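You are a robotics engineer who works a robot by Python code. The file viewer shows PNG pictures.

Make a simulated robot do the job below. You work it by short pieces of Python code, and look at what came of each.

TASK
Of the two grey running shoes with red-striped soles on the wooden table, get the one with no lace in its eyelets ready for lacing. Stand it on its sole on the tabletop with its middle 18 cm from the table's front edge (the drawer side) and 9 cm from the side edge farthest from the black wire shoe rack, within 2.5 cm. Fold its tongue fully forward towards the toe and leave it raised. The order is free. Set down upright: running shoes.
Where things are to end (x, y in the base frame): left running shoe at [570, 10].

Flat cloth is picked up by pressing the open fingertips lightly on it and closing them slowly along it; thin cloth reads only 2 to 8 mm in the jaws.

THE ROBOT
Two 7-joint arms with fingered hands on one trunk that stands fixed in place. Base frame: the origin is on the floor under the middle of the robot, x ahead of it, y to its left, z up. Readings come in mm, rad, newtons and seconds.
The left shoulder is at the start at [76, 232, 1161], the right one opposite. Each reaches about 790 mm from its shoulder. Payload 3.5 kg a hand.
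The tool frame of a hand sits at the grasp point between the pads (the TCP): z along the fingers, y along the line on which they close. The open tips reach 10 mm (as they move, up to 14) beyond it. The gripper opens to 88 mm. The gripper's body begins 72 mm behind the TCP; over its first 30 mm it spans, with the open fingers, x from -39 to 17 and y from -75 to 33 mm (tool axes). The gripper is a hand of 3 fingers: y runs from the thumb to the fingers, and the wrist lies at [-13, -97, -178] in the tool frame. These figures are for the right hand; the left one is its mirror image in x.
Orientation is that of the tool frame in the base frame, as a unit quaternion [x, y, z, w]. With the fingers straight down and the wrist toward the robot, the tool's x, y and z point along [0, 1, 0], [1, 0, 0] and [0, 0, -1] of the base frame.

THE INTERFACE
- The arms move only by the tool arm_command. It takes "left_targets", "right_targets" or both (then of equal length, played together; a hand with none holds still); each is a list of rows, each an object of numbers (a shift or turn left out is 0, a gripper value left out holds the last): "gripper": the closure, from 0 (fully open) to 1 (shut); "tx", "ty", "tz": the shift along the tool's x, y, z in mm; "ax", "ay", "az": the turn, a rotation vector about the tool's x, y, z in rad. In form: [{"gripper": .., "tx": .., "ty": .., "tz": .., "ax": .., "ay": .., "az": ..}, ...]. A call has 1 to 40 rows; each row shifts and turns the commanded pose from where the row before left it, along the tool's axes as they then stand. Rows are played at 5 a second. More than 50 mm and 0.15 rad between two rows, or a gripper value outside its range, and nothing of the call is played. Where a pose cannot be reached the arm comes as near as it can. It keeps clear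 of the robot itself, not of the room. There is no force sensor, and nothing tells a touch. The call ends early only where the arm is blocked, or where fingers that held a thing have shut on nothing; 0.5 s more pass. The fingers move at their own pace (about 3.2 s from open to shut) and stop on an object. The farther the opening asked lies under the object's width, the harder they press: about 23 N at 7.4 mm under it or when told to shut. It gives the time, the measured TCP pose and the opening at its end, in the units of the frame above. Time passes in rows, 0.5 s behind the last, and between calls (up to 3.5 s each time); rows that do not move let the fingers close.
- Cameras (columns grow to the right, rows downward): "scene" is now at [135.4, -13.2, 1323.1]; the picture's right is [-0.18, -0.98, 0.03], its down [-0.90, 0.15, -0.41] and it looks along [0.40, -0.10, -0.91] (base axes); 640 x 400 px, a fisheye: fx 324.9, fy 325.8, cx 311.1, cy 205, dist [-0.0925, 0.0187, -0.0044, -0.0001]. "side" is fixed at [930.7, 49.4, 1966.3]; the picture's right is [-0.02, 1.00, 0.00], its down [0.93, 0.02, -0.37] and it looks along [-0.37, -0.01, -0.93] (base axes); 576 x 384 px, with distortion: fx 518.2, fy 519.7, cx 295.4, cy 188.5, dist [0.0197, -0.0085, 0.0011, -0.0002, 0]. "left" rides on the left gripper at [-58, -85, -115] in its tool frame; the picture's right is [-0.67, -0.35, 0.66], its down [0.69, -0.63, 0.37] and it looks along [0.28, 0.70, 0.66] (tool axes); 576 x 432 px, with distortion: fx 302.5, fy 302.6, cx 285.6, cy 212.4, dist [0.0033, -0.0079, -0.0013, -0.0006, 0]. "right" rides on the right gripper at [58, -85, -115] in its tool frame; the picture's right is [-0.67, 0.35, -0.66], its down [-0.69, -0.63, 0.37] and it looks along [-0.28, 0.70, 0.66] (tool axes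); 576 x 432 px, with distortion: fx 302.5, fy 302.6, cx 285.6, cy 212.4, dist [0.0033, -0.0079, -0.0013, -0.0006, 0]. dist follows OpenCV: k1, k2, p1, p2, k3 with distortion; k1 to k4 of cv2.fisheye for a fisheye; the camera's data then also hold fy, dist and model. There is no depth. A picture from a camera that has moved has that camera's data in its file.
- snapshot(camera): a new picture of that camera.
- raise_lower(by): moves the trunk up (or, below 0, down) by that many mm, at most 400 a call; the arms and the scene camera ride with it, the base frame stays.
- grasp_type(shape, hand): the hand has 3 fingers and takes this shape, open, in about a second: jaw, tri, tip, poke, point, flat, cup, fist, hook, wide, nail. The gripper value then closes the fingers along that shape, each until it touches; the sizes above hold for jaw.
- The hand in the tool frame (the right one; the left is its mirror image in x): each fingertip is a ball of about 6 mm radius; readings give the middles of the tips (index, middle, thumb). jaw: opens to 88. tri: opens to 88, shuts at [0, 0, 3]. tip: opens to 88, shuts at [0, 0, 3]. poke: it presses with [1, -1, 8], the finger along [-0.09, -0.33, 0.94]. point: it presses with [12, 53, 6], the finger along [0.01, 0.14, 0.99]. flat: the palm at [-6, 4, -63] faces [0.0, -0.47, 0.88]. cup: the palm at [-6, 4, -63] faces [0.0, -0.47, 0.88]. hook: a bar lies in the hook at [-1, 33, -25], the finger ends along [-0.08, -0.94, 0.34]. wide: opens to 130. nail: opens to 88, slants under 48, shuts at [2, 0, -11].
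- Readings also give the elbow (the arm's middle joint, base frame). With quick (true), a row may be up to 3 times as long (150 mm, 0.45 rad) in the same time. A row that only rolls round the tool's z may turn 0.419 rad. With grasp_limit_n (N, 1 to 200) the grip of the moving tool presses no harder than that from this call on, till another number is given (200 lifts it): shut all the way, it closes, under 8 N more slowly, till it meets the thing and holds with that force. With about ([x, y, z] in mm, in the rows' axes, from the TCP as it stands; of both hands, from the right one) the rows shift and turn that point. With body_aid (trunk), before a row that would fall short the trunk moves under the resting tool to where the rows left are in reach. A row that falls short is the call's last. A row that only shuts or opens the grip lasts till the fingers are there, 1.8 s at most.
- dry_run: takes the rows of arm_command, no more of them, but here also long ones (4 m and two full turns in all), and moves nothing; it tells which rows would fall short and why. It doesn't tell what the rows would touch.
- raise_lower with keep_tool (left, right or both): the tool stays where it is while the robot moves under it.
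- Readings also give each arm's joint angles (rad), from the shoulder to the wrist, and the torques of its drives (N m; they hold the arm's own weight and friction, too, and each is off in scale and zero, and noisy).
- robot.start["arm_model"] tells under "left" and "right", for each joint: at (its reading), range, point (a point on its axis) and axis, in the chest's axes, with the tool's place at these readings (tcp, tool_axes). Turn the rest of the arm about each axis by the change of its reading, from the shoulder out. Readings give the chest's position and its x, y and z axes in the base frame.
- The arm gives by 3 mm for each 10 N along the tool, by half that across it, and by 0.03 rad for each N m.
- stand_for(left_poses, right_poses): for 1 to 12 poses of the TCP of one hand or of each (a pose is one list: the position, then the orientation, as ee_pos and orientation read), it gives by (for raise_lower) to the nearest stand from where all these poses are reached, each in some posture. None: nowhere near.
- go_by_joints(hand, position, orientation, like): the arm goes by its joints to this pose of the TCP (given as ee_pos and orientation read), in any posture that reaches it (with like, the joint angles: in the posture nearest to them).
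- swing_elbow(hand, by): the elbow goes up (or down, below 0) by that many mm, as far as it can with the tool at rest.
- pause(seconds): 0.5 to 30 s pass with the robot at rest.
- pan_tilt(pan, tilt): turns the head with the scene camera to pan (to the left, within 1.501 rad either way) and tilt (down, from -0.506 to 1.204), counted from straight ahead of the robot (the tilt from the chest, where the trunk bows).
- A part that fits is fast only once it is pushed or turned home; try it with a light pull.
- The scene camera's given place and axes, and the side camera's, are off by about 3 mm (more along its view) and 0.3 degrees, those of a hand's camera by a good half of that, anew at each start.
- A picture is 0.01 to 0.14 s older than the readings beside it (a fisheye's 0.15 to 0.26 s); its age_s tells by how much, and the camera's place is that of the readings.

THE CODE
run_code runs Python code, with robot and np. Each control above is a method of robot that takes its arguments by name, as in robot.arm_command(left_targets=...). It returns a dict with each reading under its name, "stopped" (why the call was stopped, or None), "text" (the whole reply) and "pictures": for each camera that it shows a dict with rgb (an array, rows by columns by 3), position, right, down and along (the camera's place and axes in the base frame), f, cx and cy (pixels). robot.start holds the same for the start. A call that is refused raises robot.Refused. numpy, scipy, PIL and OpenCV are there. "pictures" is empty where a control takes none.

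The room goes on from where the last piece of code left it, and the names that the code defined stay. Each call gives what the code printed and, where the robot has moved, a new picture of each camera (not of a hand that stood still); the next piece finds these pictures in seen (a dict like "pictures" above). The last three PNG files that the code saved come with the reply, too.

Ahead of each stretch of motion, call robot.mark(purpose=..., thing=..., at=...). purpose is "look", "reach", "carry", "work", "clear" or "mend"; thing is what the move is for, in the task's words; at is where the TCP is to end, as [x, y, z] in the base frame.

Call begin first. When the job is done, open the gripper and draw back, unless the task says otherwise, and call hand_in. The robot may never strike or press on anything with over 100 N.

Request:
begin()

```text
The code runs in /workdir/runs/start0.
t: 0.0
left_ee_pos: [454.0, 180.1, 1243.1]
left_orientation: [0.706, 0.708, -0.001, 0.0]
left_grip_width: 87.6
left_shape: jaw
left_fingertips: [[-5.0, 48.6, 1.7], [8.6, 50.1, 3.1], [-0.3, -50.3, 1.1]]
left_joint angles: [2.082, 1.321, -1.086, 1.927, 2.327, -2.059, 1.796]
left_joint torques: [10.67, 0.63, 5.25, -2.85, -0.16, -0.09, -0.1]
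left_elbow: [246.3, 437.5, 1303.0]
right_ee_pos: [442.8, -283.5, 1201.1]
right_orientation: [0.707, 0.707, -0.001, -0.001]
right_grip_width: 88.0
right_shape: jaw
right_fingertips: [[4.4, 48.8, 2.2], [-9.4, 50.2, 3.3], [0.5, -49.9, 0.7]]
right_joint angles: [1.625, 1.607, -0.724, 2.047, -2.169, 1.972, -2.904]
right_joint torques: [8.32, 2.84, 5.03, -1.69, -0.26, -0.4, 0.11]
right_elbow: [187.8, -498.2, 1248.0]
trunk travel left (down, up): [-218.0, 237.0]
chest position: [18.1, 0.0, 1140.3]
chest axes: [[0.9885, 0.0003, -0.151], [-0.0002, 1.0, 0.0004], [0.151, -0.0003, 0.9885]]
head pan, tilt: [-0.183, 0.998]
at 0 s; pictures: scene, right, left, side
```

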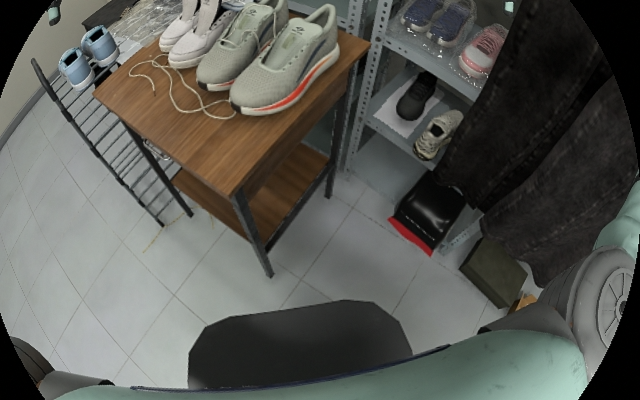

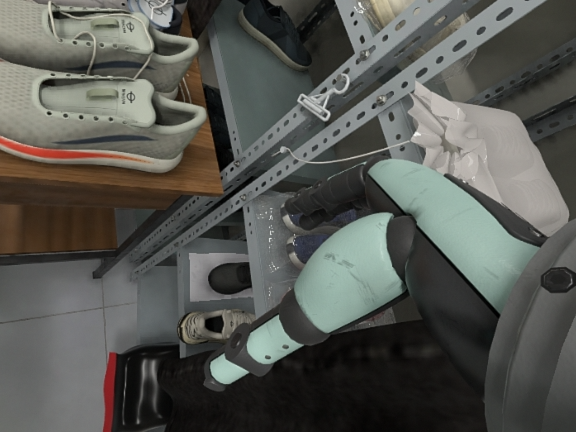

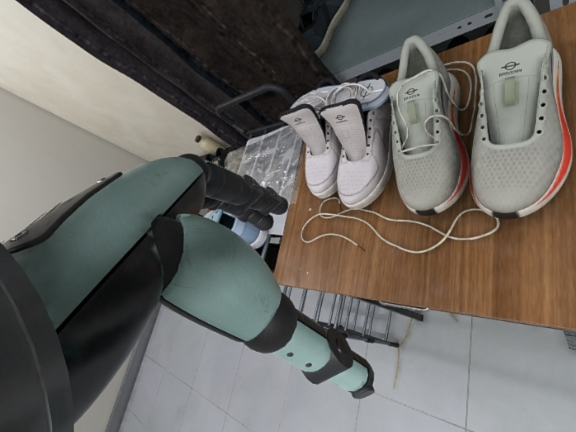

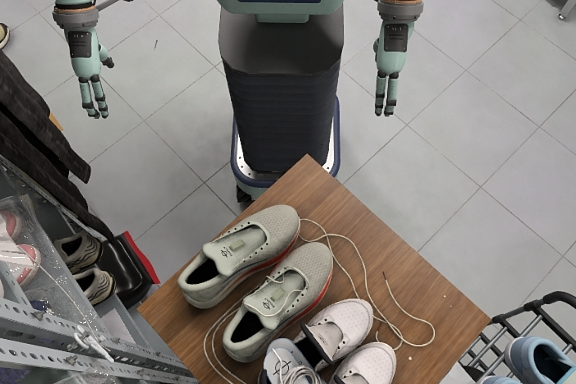

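```python
import cv2, json
from PIL import Image
S=robot.start
print(S.keys())
for k,v in S['pictures'].items():
    print(k,{a:(b if a!='rgb' else b.shape) for a,b in v.items()})
print(S['arm_model'])
def save(p,name,sc=2,box=None):
    im=p['rgb'] if isinstance(p,dict) else p
    if box: im=im[box[1]:box[3],box[0]:box[2]]
    Image.fromarray(im).resize((int(im.shape[1]*sc),int(im.shape[0]*sc)),Image.BICUBIC).save(name)
P0=S['pictures']
save(P0['side'],'a.png',4,(120,140,420,384))
save(P0['left'],'b.png',4,(326,0,576,260))
save(P0['right'],'c.png',4,(0,0,260,230))
```

```text
dict_keys(['stopped', 'text', 't', 'left_ee_pos', 'left_orientation', 'left_grip_width', 'left_shape', 'left_fingertips', 'left_joint angles', 'left_joint torques', 'left_elbow', 'right_ee_pos', 'right_orientation', 'right_grip_width', 'right_shape', 'right_fingertips', 'right_joint angles', 'right_joint torques', 'right_elbow', 'trunk travel left (down, up)', 'chest position', 'chest axes', 'head pan, tilt', 'pictures', 'arm_model'])
scene {'position': array([ 135.4,  -13.2, 1323.1]), 'right': array([-0.1803, -0.9832,  0.0272]), 'down': array([-0.8989,  0.1535, -0.4103]), 'along': array([ 0.3992, -0.0984, -0.9116]), 'f': 324.9, 'cx': 311.1, 'cy': 205.0, 'fy': 325.8, 'dist': array([-0.0925,  0.0187, -0.0044, -0.0001]), 'model': 'fisheye', 'age_s': 0.197, 'rgb': (400, 640, 3)}
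right {'position': array([ 356.4, -226.4, 1315.9]), 'right': array([ 0.3491, -0.6694,  0.6558]), 'down': array([-0.6287, -0.6863, -0.3658]), 'along': array([ 0.6949, -0.2846, -0.6604]), 'f': 302.5, 'cx': 285.6, 'cy': 212.4, 'fy': 302.6, 'dist': array([ 0.0033, -0.0079, -0.0013, -0.0006,  0.    ]), 'model': 'radial', 'age_s': 0.037, 'rgb': (432, 576, 3)}
left {'position': array([ 367.6,  122.6, 1358.1]), 'right': array([-0.3492, -0.671 , -0.654 ]), 'down': array([-0.6309,  0.6844, -0.3655]), 'along': array([ 0.6929,  0.285 , -0.6624]), 'f': 302.5, 'cx': 285.6, 'cy': 212.4, 'fy': 302.6, 'dist': array([ 0.0033, -0.0079, -0.0013, -0.0006,  0.    ]), 'model': 'radial', 'age_s': 0.027, 'rgb': (432, 576, 3)}
side {'position': array([ 930.7,   49.4, 1966.3]), 'right': array([-0.0198,  0.9998,  0.    ]), 'down': array([ 0.9273,  0.0184, -0.3737]), 'along': array([-0.3737, -0.0074, -0.9275]), 'f': 518.2, 'cx': 295.4, 'cy': 188.5, 'fy': 519.7, 'dist': array([ 0.0197, -0.0085,  0.0011, -0.0002,  0.    ]), 'model': 'radial', 'age_s': 0.05, 'rgb': (384, 576, 3)}
{'left': {'at': [2.08288, 1.32052, -1.08525, 1.92754, 2.32617, -2.05949, 1.79612], 'range': [[-1.15192, 2.96706], [-0.40143, 2.56563], [-2.56563, 2.56563], [0.03491, 2.51327], [-2.86234, 2.86234], [-2.86234, 2.86234], [-3.00197, 3.00197]], 'point': [[36.7, 173.4, 0.8], [54.0, 232.1, 29.2], [95.0, 298.8, 74.1], [203.2, 435.2, 196.5], [241.8, 367.3, 252.2], [288.7, 194.9, 328.8], [328.2, 194.9, 290.5]], 'axis': [[0.0008, -0.9555, -0.2952], [-0.4923, -0.2573, 0.8316], [-0.4545, -0.7388, -0.4976], [0.7818, -0.0632, -0.6203], [-0.2412, 0.8867, -0.3944], [-0.9472, 0.1923, -0.2565], [-0.7168, 0.0003, 0.6973]], 'slides': [False, False, False, False, False, False, False], 'tcp': [411.7, 182.1, 167.9], 'tool_axes': [[-0.0009, 1.0, -0.0013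], [0.9883, 0.001, 0.1528], [0.1528, -0.0011, -0.9883]]}, 'right': {'at': [1.62525, 1.60675, -0.72449, 2.04657, -2.17014, 1.9717, -2.90405], 'range': [[-1.15192, 2.96706], [-0.40143, 2.56563], [-2.56563, 2.56563], [0.03491, 2.51327], [-2.86234, 2.86234], [-2.86234, 2.86234], [-3.00197, 3.00197]], 'point': [[36.7, -172.6, 0.9], [56.5, -233.8, 21.0], [80.0, -316.7, 48.1], [151.9, -498.7, 131.5], [204.1, -446.3, 192.6], [284.0, -296.0, 286.5], [323.4, -296.0, 248.2]], 'axis': [[-0.0009, -0.9552, 0.2959], [0.057, -0.2954, -0.9537], [0.2597, -0.9179, 0.2999], [-0.7597, -0.0025, 0.6503], [0.411, 0.7732, 0.483], [0.2162, 0.8414, -0.4953], [0.7167, -0.0002, -0.6974]], 'slides': [False, False, False, False, False, False, False], 'tcp': [406.9, -283.4, 125.6], 'tool_axes': [[-0.0001, 1.0, -0.0005], [0.9883, 0.0002, 0.1527], [0.1527, -0.0004, -0.9883]]}}
at 0 s; pictures: a.png, b.png, c.png
```

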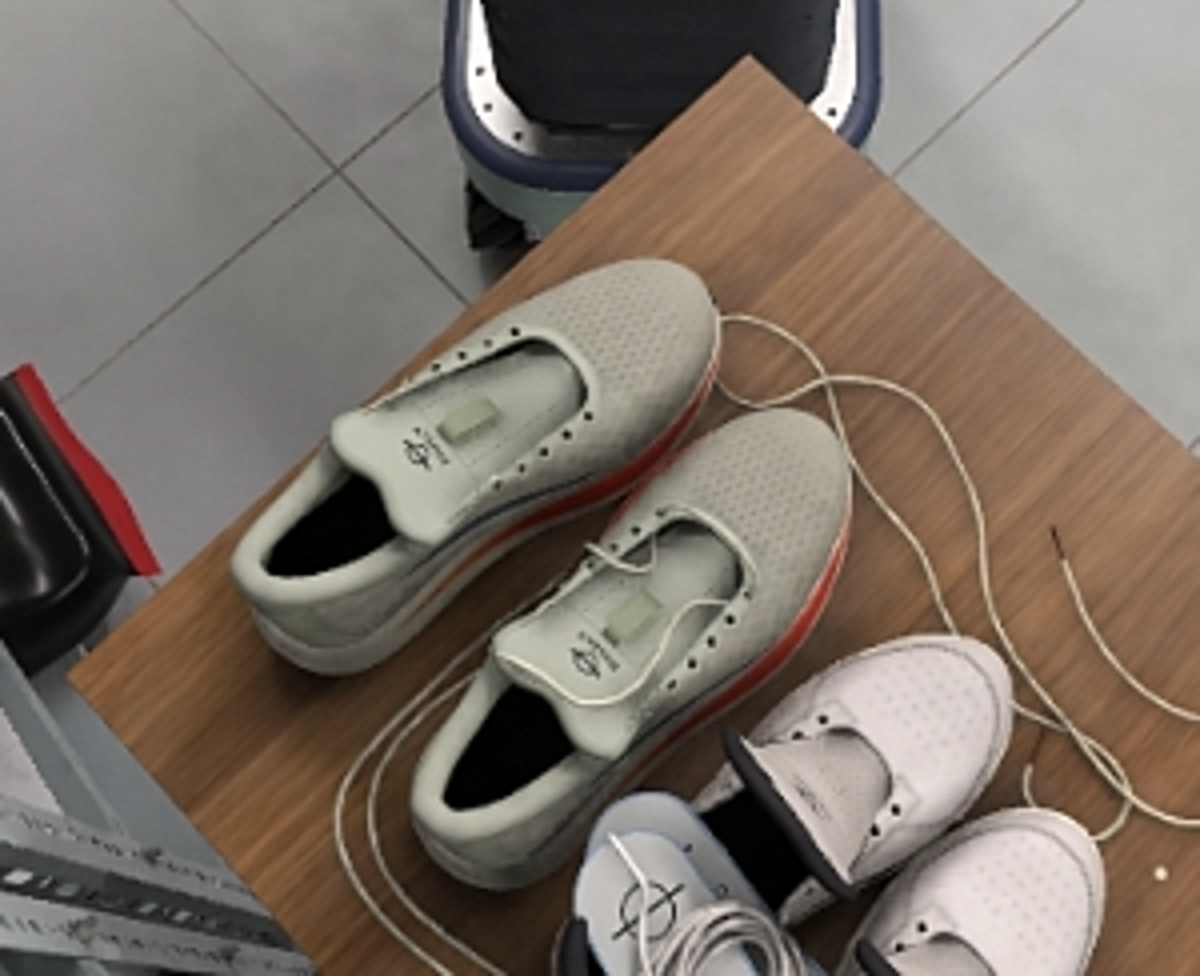

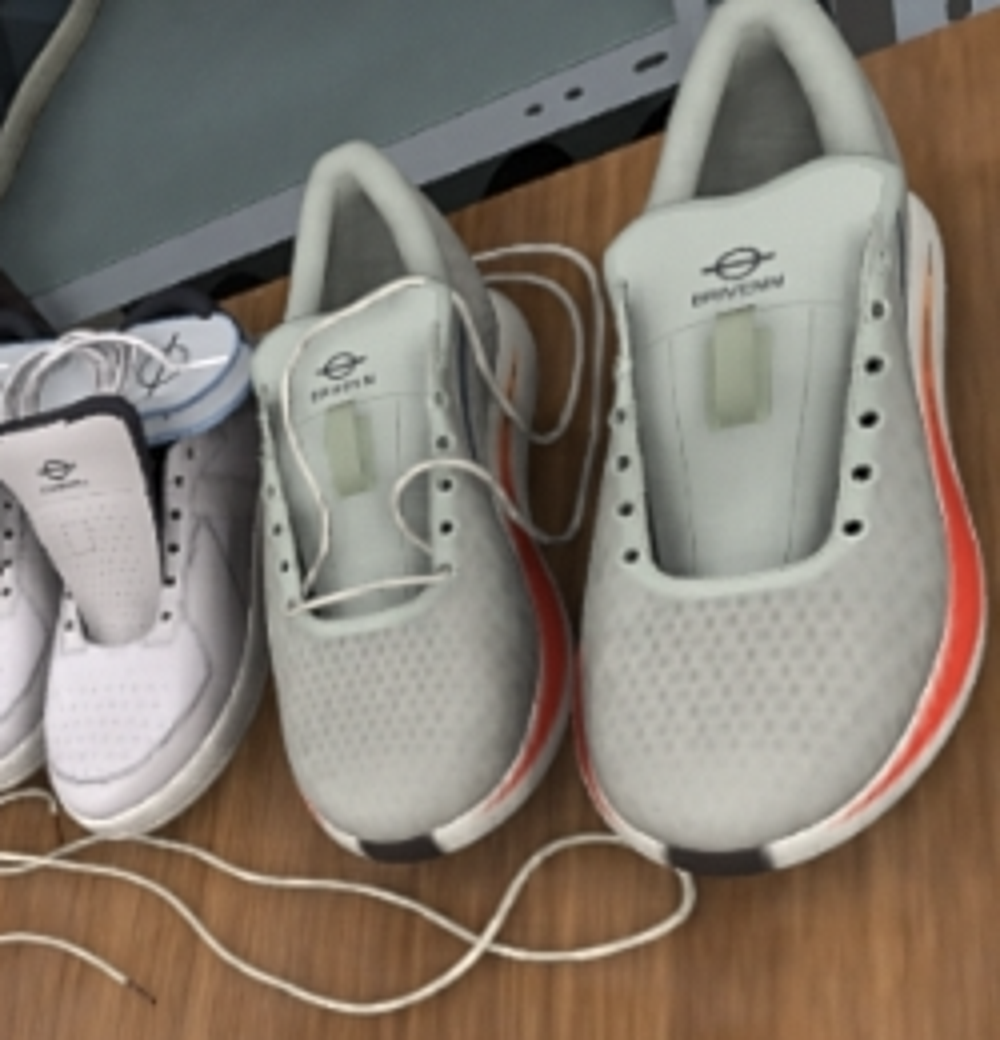

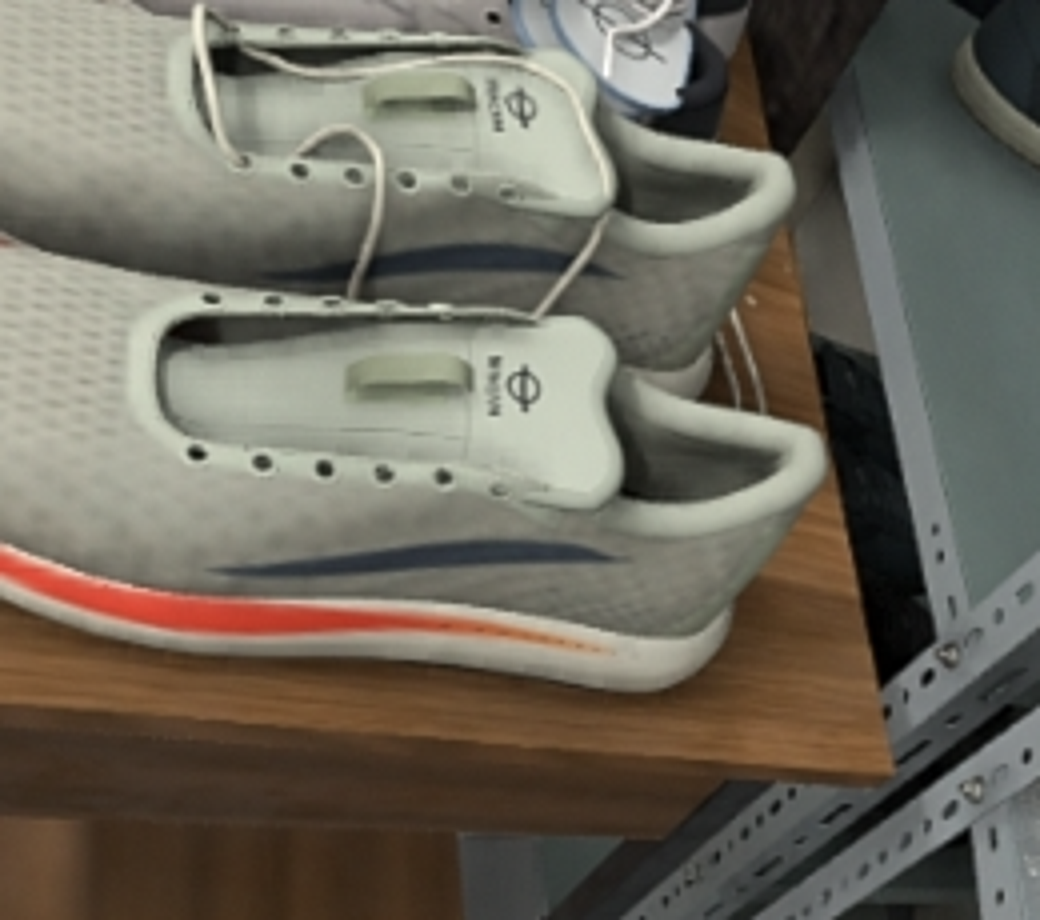

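```python
from scipy.spatial.transform import Rotation as Rot, Slerp
np.set_printoptions(precision=3,suppress=True)
def Kmat(p): return np.array([[p['f'],0,p['cx']],[0,p.get('fy',p['f']),p['cy']],[0,0,1]])
def Rm(p): return np.array([p['right'],p['down'],p['along']]).T
def ray(p,uv):
    pt=np.array([[uv]],float)
    if p.get('model')=='fisheye': n=cv2.fisheye.undistortPoints(pt,Kmat(p),np.array(p['dist'],float))
    else: n=cv2.undistortPoints(pt,Kmat(p),np.array(p['dist'],float))
    d=Rm(p)@np.array([*n[0,0],1.]); return np.array(p['position'],float),d/np.linalg.norm(d)
def proj(p,X):
    X=np.atleast_2d(np.array(X,float)); c=(X-p['position'])@Rm(p)
    if p.get('model')=='fisheye': u,_=cv2.fisheye.projectPoints(c[None],np.zeros(3),np.zeros(3),Kmat(p),np.array(p['dist'],float))
    else: u,_=cv2.projectPoints(c,np.zeros(3),np.zeros(3),Kmat(p),np.array(p['dist'],float))
    return u.reshape(-1,2)
def tri(*obs):
    A=np.zeros((3,3));b=np.zeros(3)
    for p,uv in obs:
        o,d=ray(p,uv);M=np.eye(3)-np.outer(d,d);A+=M;b+=M@o
    X=np.linalg.solve(A,b)
    return X,[np.round(proj(p,X)[0]-uv,1).tolist() for p,uv in obs]
def onz(p,uv,z):
    o,d=ray(p,uv);return o+d*(z-o[2])/d[2]
sd=lambda x,y:(P0['side'],(120+(x+.5)/4-.5,140+(y+.5)/4-.5))
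lf=lambda x,y:(P0['left'],(326+(x+.5)/4-.5,(y+.5)/4-.5))
rt=lambda x,y:(P0['right'],((x+.5)/4-.5,(y+.5)/4-.5))
sc=lambda x,y:(P0['scene'],(x,y))
F={}
for n,o in dict(
 cNear=[sd(748,54),sc(229,197)],
 cBackR=[sd(67,677),rt(893,778),sc(370,43)],
 cFrontL=[(P0['side'],(491,319)),(P0['left'],(273,284)),sc(93,95)],
 eyeL1=[sd(515,331),lf(852,526),rt(197,452)],
 eyeL2=[sd(488,344),lf(861,472),rt(262,462)],
 eyeL3=[sd(462,356),lf(868,418),rt(324,468)],
 eyeL4=[sd(437,367),lf(873,365),rt(384,473)],
 eyeL5=[lf(876,310),rt(443,476)],
 eyeM1=[sd(588,416),lf(631,555),rt(211,299)],
 eyeM2=[sd(567,435),lf(626,509),rt(273,300)],
 eyeM3=[sd(545,453),lf(623,463),rt(331,303)],
 logo=[sd(417,455),lf(737,263),rt(521,388)],
 notch=[sd(380,487),lf(765,183),rt(606,398)],
 lobeL=[sd(333,435),lf(870,160),rt(620,480)],
 lobeM=[sd(415,541),lf(625,220),rt(608,340)],
 loopT=[sd(447,432),lf(735,312),rt(468,376)],
 loopB=[sd(495,408),lf(737,424),rt(351,378)],
 heelTop=[sd(240,578),lf(762,-5),rt(820,450)],
 throat=[sd(574,357),lf(740,585),rt(150,368)],
 toe=[lf(720,860),sc(236,107)],
).items():
    F[n],e=tri(*o);print(n,F[n],e)
save(P0['scene'],'a.png',4,(80,0,390,220))
```

```text
cNear [384.668  66.929 840.366] [[0.5, -0.1], [0.7, -0.2]]
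cBackR [ 760.233 -291.738  841.706] [[0.7, -0.0], [0.3, 0.7], [0.0, -0.3]]
cFrontL [766.917 460.287 838.703] [[-0.5, 0.6], [1.5, -0.3], [-1.4, -0.1]]
eyeL1 [589.185 -55.89  926.165] [[0.3, -0.5], [-1.0, 0.2], [1.1, 0.8]]
eyeL2 [598.314 -68.983 931.931] [[0.3, -0.6], [-1.1, 0.3], [1.3, 0.9]]
eyeL3 [607.246 -81.286 938.864] [[0.3, -0.6], [-1.2, 0.4], [1.3, 0.9]]
eyeL4 [615.93  -93.005 946.134] [[0.2, -0.5], [-1.1, 0.3], [0.9, 0.7]]
eyeL5 [ 623.445 -104.218  955.82 ] [[-0.1, 0.0], [-0.0, 0.0]]
eyeM1 [634.715 -15.5   925.997] [[0.3, -0.5], [-0.5, 0.2], [1.2, 0.6]]
eyeM2 [646.608 -25.672 932.095] [[0.2, -0.5], [-0.7, 0.3], [1.1, 0.7]]
eyeM3 [657.739 -36.153 938.115] [[0.2, -0.6], [-0.9, 0.5], [1.2, 0.7]]
logo [666.795 -96.908 965.089] [[0.4, -0.7], [-0.9, 1.1], [1.8, 0.7]]
notch [ 682.213 -116.183  971.652] [[-1.2, -2.1], [-6.1, 2.6], [1.1, 2.2]]
lobeL [ 659.539 -138.543  970.454] [[0.3, -0.4], [-1.9, -0.8], [-0.5, 1.5]]
lobeM [710.89  -95.676 968.22 ] [[-0.3, -0.5], [-0.3, 1.8], [1.5, -0.5]]
loopT [654.969 -84.128 962.794] [[-0.2, -0.4], [-0.9, 0.5], [0.4, 0.3]]
loopB [636.096 -62.155 942.893] [[0.3, -0.5], [-1.2, -0.1], [0.6, 1.1]]
heelTop [ 732.395 -173.071  982.947] [[0.9, -0.9], [-2.3, 0.3], [1.1, 1.9]]
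throat [601.895 -25.568 921.786] [[-0.2, -0.4], [-1.4, -0.0], [-0.2, 0.7]]
toe [549.131  39.839 878.93 ] [[-0.2, 0.4], [0.2, -0.2]]
at 0 s; pictures: a.png
```

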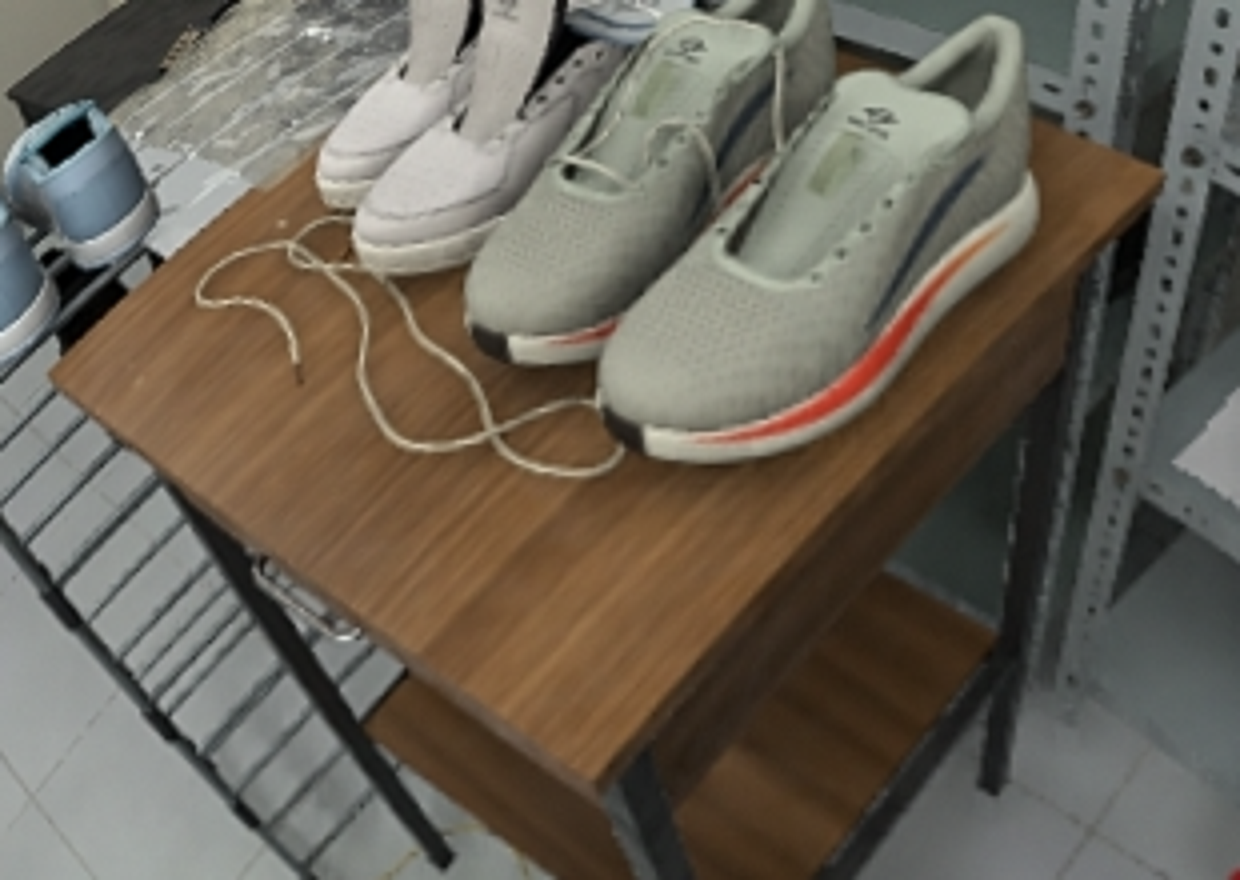

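```python
C=np.array([384.7,66.9,840.]);es=np.array([.7205,-.6935,0]);es/=np.linalg.norm(es);ef=np.array([-es[1],es[0],0]);ez=np.array([0,0,1.])
def T(X): X=np.array(X)-C; return np.array([X@es,X@ef,X[...,2]]).T
def W(s,f,h): return C+s*es+f*ef+h*ez
for n in F: print(n,T(F[n]))
print('goal',T([570,10,840]),W(180,90,0))
def rect(p,h=0,s0=-20,s1=540,f0=-40,f1=400,k=2,grid=True):
    ss,ff=np.meshgrid(np.arange(s0,s1,1/k),np.arange(f1,f0,-1/k))
    X=C+ss.reshape(-1,1)*es+ff.reshape(-1,1)*ef+h*ez
    u=proj(p,X).astype(np.float32).reshape(*ss.shape,2)
    im=cv2.remap(p['rgb'],u[...,0],u[...,1],cv2.INTER_CUBIC)
    if grid:
      o=im.copy()
      for s in range(0,s1,50):
        cv2.line(o,(int((s-s0)*k),0),(int((s-s0)*k),im.shape[0]),(0,255,255),1);cv2.putText(im,str(s),(int((s-s0)*k)+2,12),0,.45,(255,255,0));cv2.putText(o,str(s),(int((s-s0)*k)+2,12),0,.45,(255,255,0))
      for f in range(0,f1,50):
        cv2.line(o,(0,int((f1-f)*k)),(im.shape[1],int((f1-f)*k)),(0,255,255),1);cv2.putText(im,str(f),(2,int((f1-f)*k)-2),0,.45,(255,255,0));cv2.putText(o,str(f),(2,int((f1-f)*k)-2),0,.45,(255,255,0))
      im=cv2.addWeighted(im,.7,o,.3,0)
    return im
save(rect(P0['side']),'a.png',1);save(rect(P0['left']),'b.png',1);save(rect(P0['right']),'c.png',1)
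```

```text
cNear [-0.043 -0.001  0.366]
cBackR [519.27    2.034   1.706]
cFrontL [  2.573 548.485  -1.297]
eyeL1 [232.479  53.338  86.165]
eyeL2 [248.136  50.236  91.931]
eyeL3 [263.103  47.566  98.864]
eyeL4 [277.487  45.145 106.134]
eyeL5 [290.677  42.278 115.82 ]
eyeM1 [237.273 114.013  85.997]
eyeM2 [252.896 114.931  92.095]
eyeM3 [268.183 115.1    98.115]
logo [316.841  77.607 125.089]
notch [341.316  74.412 131.652]
lobeL [340.485  42.578 130.454]
lobeM [347.756 109.074 128.22 ]
loopT [299.458  78.614 122.794]
loopB [270.622  81.357 102.893]
heelTop [416.92   68.225 142.947]
throat [220.609  83.999  81.786]
toe [137.235  94.533  38.93 ]
goal [172.963  87.506   0.   ] [576.799   6.917 840.   ]
at 0 s; pictures: a.png, b.png, c.png
```

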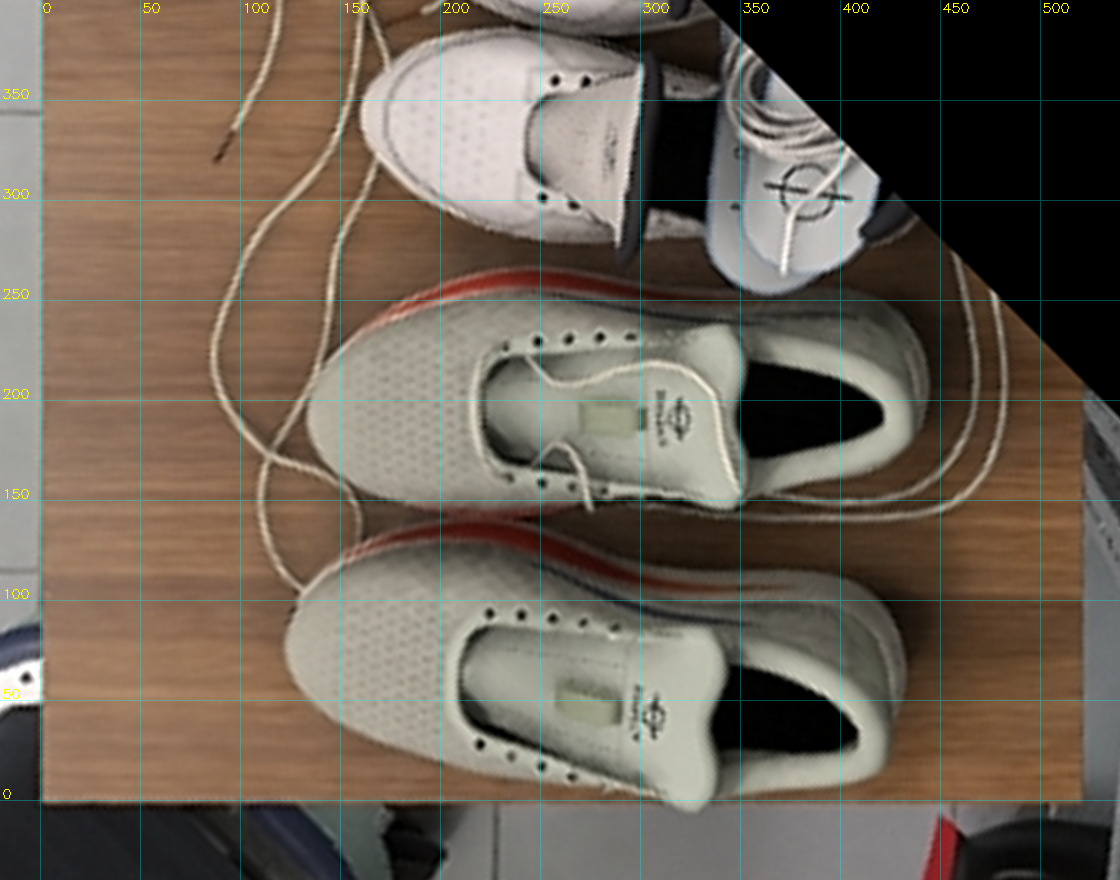

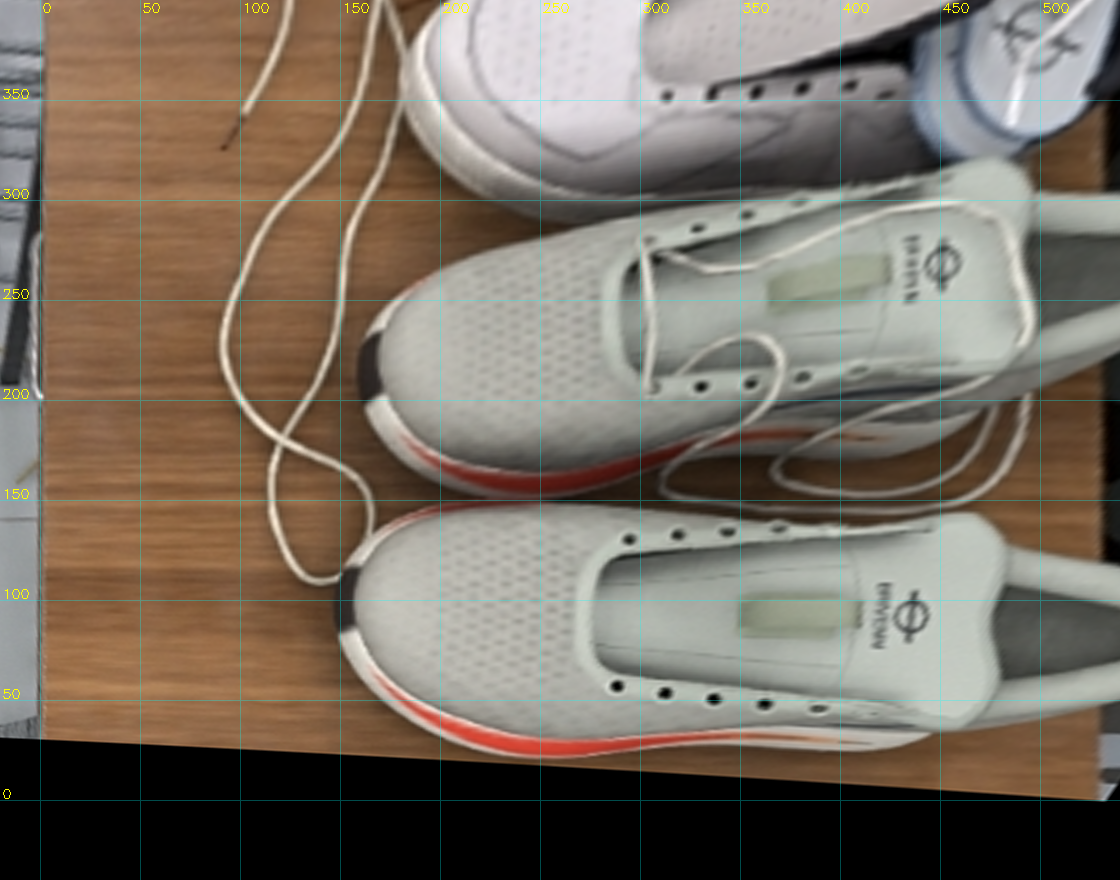

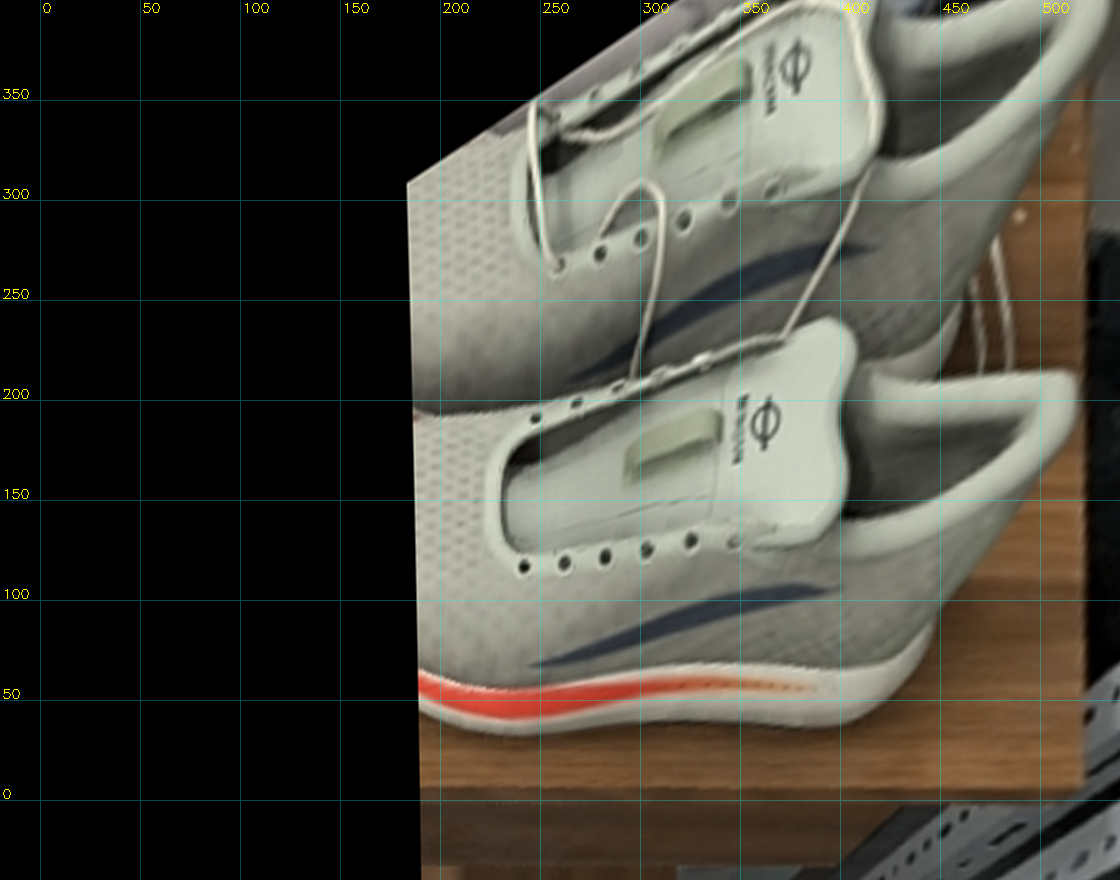

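```python
s4=lambda x,y:(P0['scene'],(80+(x+.5)/4-.5,(y+.5)/4-.5))
for n,o in dict(
 stripeF=[rt(210,572),s4(866,332)],
 stripeB=[rt(628,558),s4(985,156)],
 oEye1=[rt(243,161),lf(445,570),sd(662,513)],
 oEye3=[rt(353,176),lf(445,484),sd(614,548)],
 oEye5=[rt(460,184),lf(438,398)],
 oLobe=[rt(610,200),lf(440,285),sd(497,645)],
 wTongueTop=[lf(130,402),sd(730,735)],
 wTongueBase=[lf(115,640),sd(878,752)],
 trouser1=[sc(437,178),(P0['side'],(110,238))],
 trouser2=[sc(481,222),(P0['side'],(88,183))],
 hook=[(P0['right'],(314,107)),(P0['side'],(95,347))],
).items():
    F[n],e=tri(*o);print(n,F[n],T(F[n]),e)
def onf(p,uv,f):
    o,d=ray(p,uv);return o+d*(f-(o-C)@ef)/(d@ef)
def ons(p,uv,s):
    o,d=ray(p,uv);return o+d*(s-(o-C)@es)/(d@es)
print('collar dip',T(onf(*rt(680,515),45)),'tongue base',T(onf(*rt(168,385),84)),T(onf(*rt(345,395),81)))
print('medial stripe',T(onz(*sd(592,474),840+T(F['stripeF'])[2])),T(onz(*sd(410,575),840+T(F['stripeB'])[2])))
def pose(r,h): return np.array(r[h+'_ee_pos'],float),Rot.from_quat(r[h+'_orientation'])
cmd={h:pose(S,h) for h in('left','right')}
def frame(y,z):
    z=np.array(z,float);z/=np.linalg.norm(z);y=np.array(y,float);y-=z*(y@z);y/=np.linalg.norm(y)
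    return Rot.from_matrix(np.array([np.cross(y,z),y,z]).T)
def rows_from(start,poses,grips=None):
    p,R=start;out=[]
    for i,(q,Q) in enumerate(poses):
        t=R.inv().apply(q-p);a=(R.inv()*Q).as_rotvec()
        r=dict(tx=t[0],ty=t[1],tz=t[2],ax=a[0],ay=a[1],az=a[2]);r={k:float(v) for k,v in r.items()}
        if grips is not None and grips[i] is not None: r['gripper']=float(grips[i])
        out.append(r);p,R=q,Q
    return out
def ease(n):
    v=np.minimum(np.minimum(np.arange(1,n+1),np.arange(n,0,-1)),max(1,min(3,n/3)));return np.cumsum(v)/v.sum()
def bez(start,ctrl,Q,n):
    from math import comb
    pts=np.array([start[0]]+list(ctrl),float);m=len(pts)-1
    tt=np.linspace(0,1,200);B=sum(comb(m,i)*(tt**i*(1-tt)**(m-i))[:,None]*pts[i] for i in range(m+1))
    L=np.r_[0,np.cumsum(np.linalg.norm(np.diff(B,axis=0),axis=1))]+tt*1e-6;L/=L[-1]
    sl=Slerp([0,1],Rot.concatenate([start[1],Q]))
    return [(np.array([np.interp(u,L,B[:,k]) for k in range(3)]),sl(min(u,1))) for u in ease(n)]
def play(left=None,right=None,lg=None,rg=None,dry=False,**kw):
    a={}
    if left: a['left_targets']=rows_from(cmd['left'],left,lg)
    if right: a['right_targets']=rows_from(cmd['right'],right,rg)
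    if dry: return robot.dry_run(**a)
    r=robot.arm_command(**a,**kw)
    for h,ps in(('left',left),('right',right)):
        if ps:
            m=pose(r,h);cmd[h]=ps[-1] if not r['stopped'] else m
            print(h,'T',T(m[0]),'err',m[0]-ps[-1][0],round((m[1].inv()*ps[-1][1]).magnitude(),3),'w',r[h+'_grip_width'],'tips',r[h+'_fingertips'],'elbow',r[h+'_elbow'],'q',r[h+'_joint angles'],'tau',r[h+'_joint torques'])
    print('stopped',r['stopped'],'t',r['t'])
    return r
ang=np.radians(-5.0)
ax_s=np.cos(ang)*es+np.sin(ang)*ef; ax_f=np.cross(ez,ax_s)
Rg=frame(ax_f,-ez)
pre=bez(cmd['right'],[W(270,50,290),W(286,80,175)],Rg,14)
down=bez(pre[-1],[W(286,80,84)],Rg,5)
mv=bez(down[-1],[W(180,85,84)],Rg,5)
print(play(right=pre+down+mv,dry=True)['text'])
print(play(right=pre+down,dry=True)['text'])
```

```text
stripeF [576.838 -76.189 894.682] [237.661  30.151  54.682] [[-0.1, 1.3], [-0.6, -0.6]]
stripeB [ 672.786 -152.094  927.321] [359.427  42.001  87.321] [[-0.2, 1.5], [-0.7, -0.7]]
oEye1 [685.179  23.477 926.129] [246.601 177.091  86.129] [[0.5, 0.4], [-0.6, 0.3], [-0.1, -0.3]]
oEye3 [705.947   0.571 938.393] [277.449 174.989  98.393] [[1.2, 0.4], [-0.4, 0.7], [0.1, -0.5]]
oEye5 [725.888 -20.912 954.124] [306.714 173.34  114.124] [[0.6, -0.5], [0.4, 0.5]]
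oLobe [760.006 -52.732 967.727] [353.361 174.074 127.727] [[-0.5, 1.1], [-1.5, -0.3], [-0.2, -0.4]]
wTongueTop [ 804.692   57.351 1003.743] [309.217 284.375 163.743] [[-0.9, 0.8], [-1.0, -0.2]]
wTongueBase [799.567 131.878 912.02 ] [253.842 334.516  72.02 ] [[-0.6, 0.5], [-0.7, -0.1]]
trouser1 [ 511.465 -496.297  519.567] [ 481.896 -317.862 -320.433] [[-0.4, 0.1], [-0.4, -0.2]]
trouser2 [ 342.609 -589.226  528.738] [ 424.684 -501.913 -311.262] [[-1.8, 0.0], [-1.8, -1.1]]
hook [ 857.249 -284.326 1066.427] [584.029  74.652 226.427] [[0.2, 0.1], [0.2, -0.1]]
collar dip [367.024  45.    119.1  ] tongue base [225.62   84.     77.029] [269.496  81.     96.162]
medial stripe [253.689 130.907  54.682] [358.778 110.727  87.321]
right hand would fall short: row 11, 12, 13, 14 (row 11: joint 7 at its end (1 is at the shoulder); short by 24.0 mm and 0.052 rad; another posture of the arm reaches the last pose; with body_aid the robot looks for a place from which the rows are in reach)
right fingertips at the last pose, as now bent (base frame): [[606.0, 39.0, 924.0], [616.0, 29.0, 923.0], [535.0, -30.0, 924.0]]
right hand would fall short: row 11, 12, 13, 14 (row 11: joint 7 at its end (1 is at the shoulder); short by 24.0 mm and 0.052 rad; another posture of the arm reaches the last pose; with body_aid the robot looks for a place from which the rows are in reach)
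right fingertips at the last pose, as now bent (base frame): [[679.0, -38.0, 924.0], [689.0, -48.0, 923.0], [607.0, -107.0, 924.0]]
at 0 s; pictures: scene, side
```

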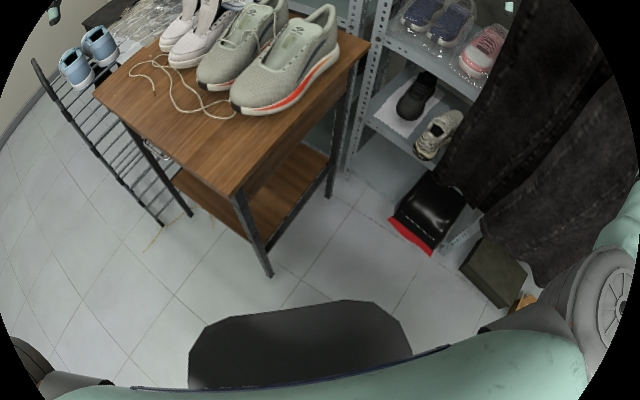

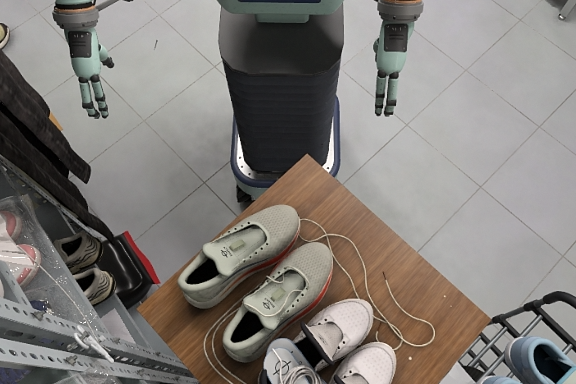

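```python
from scipy.optimize import least_squares
AM=S['arm_model'];last=S
def chest(r): return np.array(r['chest position'],float),np.array(r['chest axes'],float).T
def rod(a,t):
    K=np.array([[0,-a[2],a[1]],[a[2],0,-a[0]],[-a[1],a[0],0]]);return np.eye(3)+np.sin(t)*K+(1-np.cos(t))*K@K
def fk(h,q,ch=None):
    m=AM[h];cp,cR=ch or chest(last);R=np.eye(3);t=np.zeros(3);pts=[]
    for i in range(7):
        a=np.array(m['axis'][i]);a=a/np.linalg.norm(a);p=np.array(m['point'][i]);pts.append(cp+cR@(R@p+t))
        Ri=rod(a,q[i]-m['at'][i]);t=t+R@(p-Ri@p);R=R@Ri
    return cp+cR@(R@np.array(m['tcp'])+t),Rot.from_matrix(cR@R@np.array(m['tool_axes']).T),np.array(pts)
for h in('left','right'):
    p,R,pts=fk(h,S[h+'_joint angles']);print(p,R.as_quat(),pts)
def ik(h,p,R,q0,w=1.0,ch=None):
    lo,hi=np.array(AM[h]['range']).T;q0=np.clip(q0,lo+.021,hi-.021)
    def f(q):
        a,B,_=fk(h,q,ch);return np.r_[a-p,200*(B*R.inv()).as_rotvec(),w*(q-q0)]
    s=least_squares(f,q0,bounds=(lo+.02,hi-.02),max_nfev=60);return s.x,np.linalg.norm(s.fun[:6])
def allik(h,p,R,n=40,ch=None):
    lo,hi=np.array(AM[h]['range']).T;rng=np.random.default_rng(0);out=[]
    for i in range(n):
        q,e=ik(h,p,R,rng.uniform(lo,hi),.1,ch)
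        if e<1: out.append(np.r_[q,fk(h,q,ch)[2][3]])
    return np.array(sorted(out,key=lambda v:(v[5]>0,v[-1])))
np.set_printoptions(linewidth=160,precision=2)
print(allik('right',W(286,80,84),Rg))
q=np.array(S['right_joint angles'])
for p,R in pre+down+mv:
    q,e=ik('right',p,R,q);print(q,round(e,1),fk('right',q)[2][3])
```

```text
[ 450.488  182.431 1243.684] [ 0.706  0.708 -0.001  0.   ] [[  54.464  173.411 1135.618]
 [  75.848  232.112 1161.087]
 [ 123.125  298.848 1199.264]
 [ 248.531  435.343 1303.848]
 [ 295.271  367.509 1352.999]
 [ 353.563  195.189 1421.51 ]
 [ 386.732  195.21  1377.615]]
[ 439.044 -283.184 1202.831] [0.707 0.707 0.    0.   ] [[  54.548 -172.589 1135.579]
 [  77.168 -233.791 1152.429]
 [ 104.484 -316.7   1175.634]
 [ 188.133 -498.727 1247.148]
 [ 248.926 -446.312 1299.693]
 [ 342.012 -295.99  1380.51 ]
 [ 375.138 -295.933 1336.673]]
[[   1.13   -0.09    0.34    1.2     0.76   -1.9     0.03  320.14 -163.83  983.77]
 [   1.1     0.14   -0.02    1.2     1.05   -1.79    0.21  330.46 -222.3   984.18]
 [   1.11    0.24   -0.17    1.2     1.15   -1.72    0.27  335.28 -246.01  991.79]
 [   1.11    0.24   -0.17    1.2     1.15   -1.72    0.27  335.28 -246.03  991.8 ]
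 [   1.12    0.3    -0.26    1.2     1.21   -1.67    0.3   338.36 -260.16  998.79]
 [   1.3     0.61   -0.85    1.21    1.53   -1.27    0.39  355.11 -320.66 1068.33]
 [   1.32    0.63   -0.9     1.21    1.55   -1.24    0.39  356.11 -323.05 1074.67]
 [   1.39    0.67   -1.04    1.21    1.61   -1.14    0.39  358.87 -328.43 1094.44]
 [   1.45    0.7    -1.16    1.22    1.67   -1.06    0.38  360.83 -330.72 1110.93]
 [   1.49    0.72   -1.25    1.22    1.71   -1.      0.38  362.12 -331.22 1123.42]
 [   2.11   -0.24    2.5     1.21   -0.89   -1.19   -1.13  324.01  -61.98 1196.59]
 [   2.13   -0.22    2.55    1.2    -0.92   -1.17   -1.15  325.1   -64.85 1201.94]
 [   2.13    0.49   -2.55    1.2    -2.83   -0.36   -0.78  359.9  -229.55 1264.91]
 [   1.15   -0.12    0.4     1.2     2.63    1.91    1.92  318.88 -155.96  985.59]
 [   1.13    0.35   -0.35    1.2    -2.84    1.61    2.5   341.07 -272.03 1006.31]
 [   1.22    0.51   -0.63    1.21   -2.54    1.43    2.7   349.55 -304.33 1038.51]
 [   1.23    0.53   -0.67    1.21   -2.5     1.4     2.72  350.63 -307.9  1043.72]
 [   1.26    0.57   -0.76    1.21   -2.41    1.33    2.78  352.98 -315.04 1055.96]
 [   1.34    0.64   -0.95    1.21   -2.24    1.21    2.87  357.04 -325.19 1081.11]
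 [   2.     -0.35    2.21    1.21    1.72    1.37    1.37  317.73  -49.28 1160.31]
 [   2.09   -0.27    2.43    1.21    1.63    1.24    1.36  322.25  -57.78 1187.68]
 [   2.13   -0.22    2.55    1.2     1.58    1.17    1.35  325.07  -64.8  1201.95]
 [   2.13   -0.22    2.55    1.2     1.58    1.17    1.35  325.07  -64.8  1201.95]
 [   2.03    0.61   -2.29    1.21   -0.58    0.39    2.68  363.84 -264.95 1247.57]]
[ 1.63  1.57 -0.74  2.03 -2.19  1.96 -2.91] 0.0 [ 199.31 -494.66 1244.66]
[ 1.63  1.51 -0.76  2.   -2.21  1.94 -2.91] 0.0 [ 215.76 -487.57 1241.13]
[ 1.63  1.42 -0.78  1.96 -2.23  1.91 -2.92] 0.0 [ 238.84 -475.6  1235.32]
[ 1.63  1.34 -0.81  1.91 -2.25  1.87 -2.94] 0.0 [ 260.05 -462.27 1228.81]
[ 1.63  1.26 -0.83  1.86 -2.27  1.83 -2.96] 0.0 [ 279.4  -447.81 1221.55]
[ 1.64  1.19 -0.88  1.8  -2.25  1.75 -2.98] 0.0 [ 294.88 -433.29 1217.93]
[ 1.69  1.14 -0.99  1.73 -2.19  1.63 -2.98] 0.0 [ 305.43 -419.51 1222.77]
[ 1.76  1.1  -1.14  1.65 -2.09  1.48 -2.98] 0.0 [ 313.8  -404.82 1232.38]
[ 1.87  1.06 -1.35  1.57 -1.92  1.28 -2.98] 0.0 [ 319.2  -387.22 1251.11]
[ 2.1   0.99 -1.77  1.5  -1.58  0.95 -2.98] 2.0 [ 317.41 -356.2  1293.42]
[ 2.06  0.92 -1.78  1.45 -1.57  0.87 -2.98] 9.1 [ 329.44 -342.64 1282.62]
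[ 2.02  0.87 -1.8   1.41 -1.57  0.78 -2.98] 16.3 [ 339.72 -331.88 1269.56]
[ 2.    0.84 -1.82  1.4  -1.57  0.73 -2.98] 20.9 [ 345.26 -326.52 1260.56]
[ 1.98  0.83 -1.83  1.39 -1.57  0.69 -2.98] 23.1 [ 347.62 -324.5  1256.09]
[ 1.96  0.82 -1.84  1.38 -1.57  0.67 -2.98] 21.4 [ 350.15 -323.39 1249.86]
[ 1.93  0.8  -1.85  1.37 -1.57  0.64 -2.98] 18.9 [ 354.24 -321.27 1239.06]
[ 1.89  0.78 -1.86  1.35 -1.57  0.61 -2.98] 16.6 [ 358.1  -318.79 1227.73]
[ 1.86  0.76 -1.87  1.33 -1.57  0.57 -2.98] 14.7 [ 361.68 -315.96 1215.89]
[ 1.83  0.75 -1.87  1.32 -1.57  0.55 -2.98] 13.7 [ 363.67 -314.08 1208.51]
[ 1.84  0.74 -1.86  1.33 -1.57  0.57 -2.98] 8.5 [ 364.33 -311.23 1209.25]
[ 1.85  0.72 -1.86  1.36 -1.56  0.59 -2.98] 0.0 [ 365.53 -304.8  1211.78]
[ 1.89  0.7  -1.89  1.43 -1.66  0.57 -2.81] 0.0 [ 365.46 -297.09 1220.97]
[ 1.92  0.68 -1.91  1.49 -1.76  0.57 -2.66] 0.0 [ 365.59 -288.29 1228.29]
[ 1.94  0.67 -1.91  1.52 -1.82  0.57 -2.57] 0.0 [ 365.74 -282.53 1231.9 ]
at 0 s; pictures: none, as the robot has not moved
```

```python
def track(h,poses,q=None,show=False):
    q=np.array(last[h+'_joint angles']) if q is None else q;me=0
    for p,R in poses:
        q,e=ik(h,p,R,q);me=max(me,e)
        if show: print(q,round(e,1),fk(h,q)[2][3])
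    return q,round(me,1),fk(h,q)[2][3]
for th in(-15,0,10,15,20,25):
  for ph in(-10,0,10):
    R=Rg*Rot.from_rotvec([0,-np.radians(th),0])*Rot.from_rotvec([np.radians(ph),0,0])
    print(th,ph,T(C+R.apply([0,0,1])),track('right',bez(cmd['right'],[W(270,60,290),W(286,80,84)],R,10)))
print('left')
for th in(0,15):
    R=Rg*Rot.from_rotvec([0,-np.radians(th),0])
    print(track('left',bez(cmd['left'],[W(270,60,290),W(286,80,84)],R,10)))
for pit in(-15,0,15,30,45):
    a=np.radians(pit);R=frame(ax_s,-ez*np.cos(a)-ax_s*np.sin(a))
    print(pit,track('left',bez(cmd['left'],[W(270,80,290),W(240,80,110)],R,10)))
```

```text
-15 -10 [-0.24  0.2  -0.95] (array([ 1.59,  0.86, -1.57,  1.37, -1.57,  0.46, -2.98]), np.float64(23.3), array([ 350.81, -362.59, 1156.04]))
-15 0 [-0.26  0.02 -0.97] (array([ 1.67,  0.82, -1.64,  1.33, -1.57,  0.61, -2.98]), np.float64(38.4), array([ 358.17, -343.77, 1173.18]))
-15 10 [-0.27 -0.15 -0.95] (array([ 1.74,  0.77, -1.7 ,  1.29, -1.57,  0.75, -2.98]), np.float64(56.0), array([ 363.68, -324.91, 1186.31]))
0 -10 [ 0.02  0.17 -0.98] (array([ 1.69,  0.83, -1.69,  1.37, -1.7 ,  0.46, -2.98]), np.float64(0.1), array([ 356.75, -346.45, 1177.55]))
0 0 [ 0.  0. -1.] (array([ 1.83,  0.75, -1.87,  1.32, -1.57,  0.55, -2.98]), np.float64(13.7), array([ 363.67, -314.09, 1208.51]))
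0 10 [-0.02 -0.17 -0.98] (array([ 1.89,  0.68, -1.92,  1.27, -1.57,  0.71, -2.98]), np.float64(30.7), array([ 367.38, -291.  , 1218.06]))
10 -10 [ 0.19  0.16 -0.97] (array([ 1.44,  0.8 , -1.28,  1.45, -2.31,  0.82, -2.98]), np.float64(0.0), array([ 351.  , -357.92, 1117.57]))
10 0 [ 0.17 -0.02 -0.98] (array([ 1.76,  0.74, -1.7 ,  1.32, -1.91,  0.75, -2.98]), np.float64(0.0), array([ 366.18, -315.69, 1188.84]))
10 10 [ 0.16 -0.19 -0.97] (array([ 1.97,  0.6 , -2.05,  1.24, -1.57,  0.7 , -2.98]), np.float64(13.5), array([ 367.86, -263.61, 1234.  ]))
15 -10 [ 0.27  0.15 -0.95] (array([ 1.41,  0.78, -1.23,  1.48, -2.48,  0.91, -2.98]), np.float64(0.0), array([ 350.4 , -356.06, 1106.99]))
15 0 [ 0.26 -0.02 -0.97] (array([ 1.65,  0.73, -1.52,  1.36, -2.21,  0.92, -2.98]), np.float64(0.0), array([ 366.13, -322.56, 1162.67]))
15 10 [ 0.24 -0.2  -0.95] (array([ 2.01,  0.56, -2.11,  1.22, -1.57,  0.7 , -2.98]), np.float64(5.0), array([ 367.46, -248.53, 1240.13]))
20 -10 [ 0.35  0.14 -0.93] (array([ 1.39,  0.77, -1.21,  1.52, -2.62,  0.98, -2.98]), np.float64(0.0), array([ 350.41, -353.34, 1099.9 ]))
20 0 [ 0.34 -0.03 -0.94] (array([ 1.6 ,  0.72, -1.44,  1.4 , -2.4 ,  1.04, -2.98]), np.float64(0.0), array([ 366.32, -322.4 , 1148.68]))
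20 10 [ 0.32 -0.2  -0.93] (array([ 1.89,  0.59, -1.88,  1.23, -1.93,  0.92, -2.98]), np.float64(0.0), array([ 372.42, -264.14, 1213.62]))
25 -10 [ 0.43  0.14 -0.89] (array([ 1.37,  0.75, -1.2 ,  1.54, -2.75,  1.04, -2.98]), np.float64(0.0), array([ 350.89, -350.11, 1095.09]))
25 0 [ 0.42 -0.04 -0.91] (array([ 1.57,  0.7 , -1.41,  1.43, -2.56,  1.12, -2.98]), np.float64(0.0), array([ 366.83, -319.88, 1139.62]))
25 10 [ 0.4  -0.21 -0.89] (array([ 1.8 ,  0.6 , -1.72,  1.27, -2.22,  1.09, -2.98]), np.float64(0.0), array([ 374.95, -272.69, 1190.58]))
left
(array([ 1.81, -0.2 , -1.55,  0.2 ,  1.66, -1.62,  2.04]), np.float64(14.1), array([ 319.44,   54.79, 1127.97]))
(array([ 1.76,  0.09, -1.51,  0.76,  1.49, -1.57,  2.44]), np.float64(0.0), array([ 360.89,  130.07, 1140.4 ]))
-15 (array([ 1.35,  0.56, -1.01,  1.4 ,  1.32, -0.92,  0.5 ]), np.float64(0.0), array([ 361.58,  302.65, 1073.49]))
0 (array([ 1.48,  0.44, -1.01,  1.17,  1.57, -1.25,  0.47]), np.float64(0.0), array([ 373.9 ,  257.23, 1098.2 ]))
15 (array([ 1.63,  0.26, -1.03,  0.79,  1.78, -1.52,  0.4 ]), np.float64(0.0), array([ 375.28,  190.59, 1127.2 ]))
30 (array([ 1.82, -0.  , -1.32,  0.2 ,  2.16, -1.66,  0.2 ]), np.float64(15.7), array([ 348.29,   99.65, 1154.45]))
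45 (array([ 1.84, -0.03, -1.45,  0.2 ,  2.28, -1.81,  0.3 ]), np.float64(50.2), array([ 344.02,   91.29, 1154.13]))
at 0 s; pictures: none, as the robot has not moved
```

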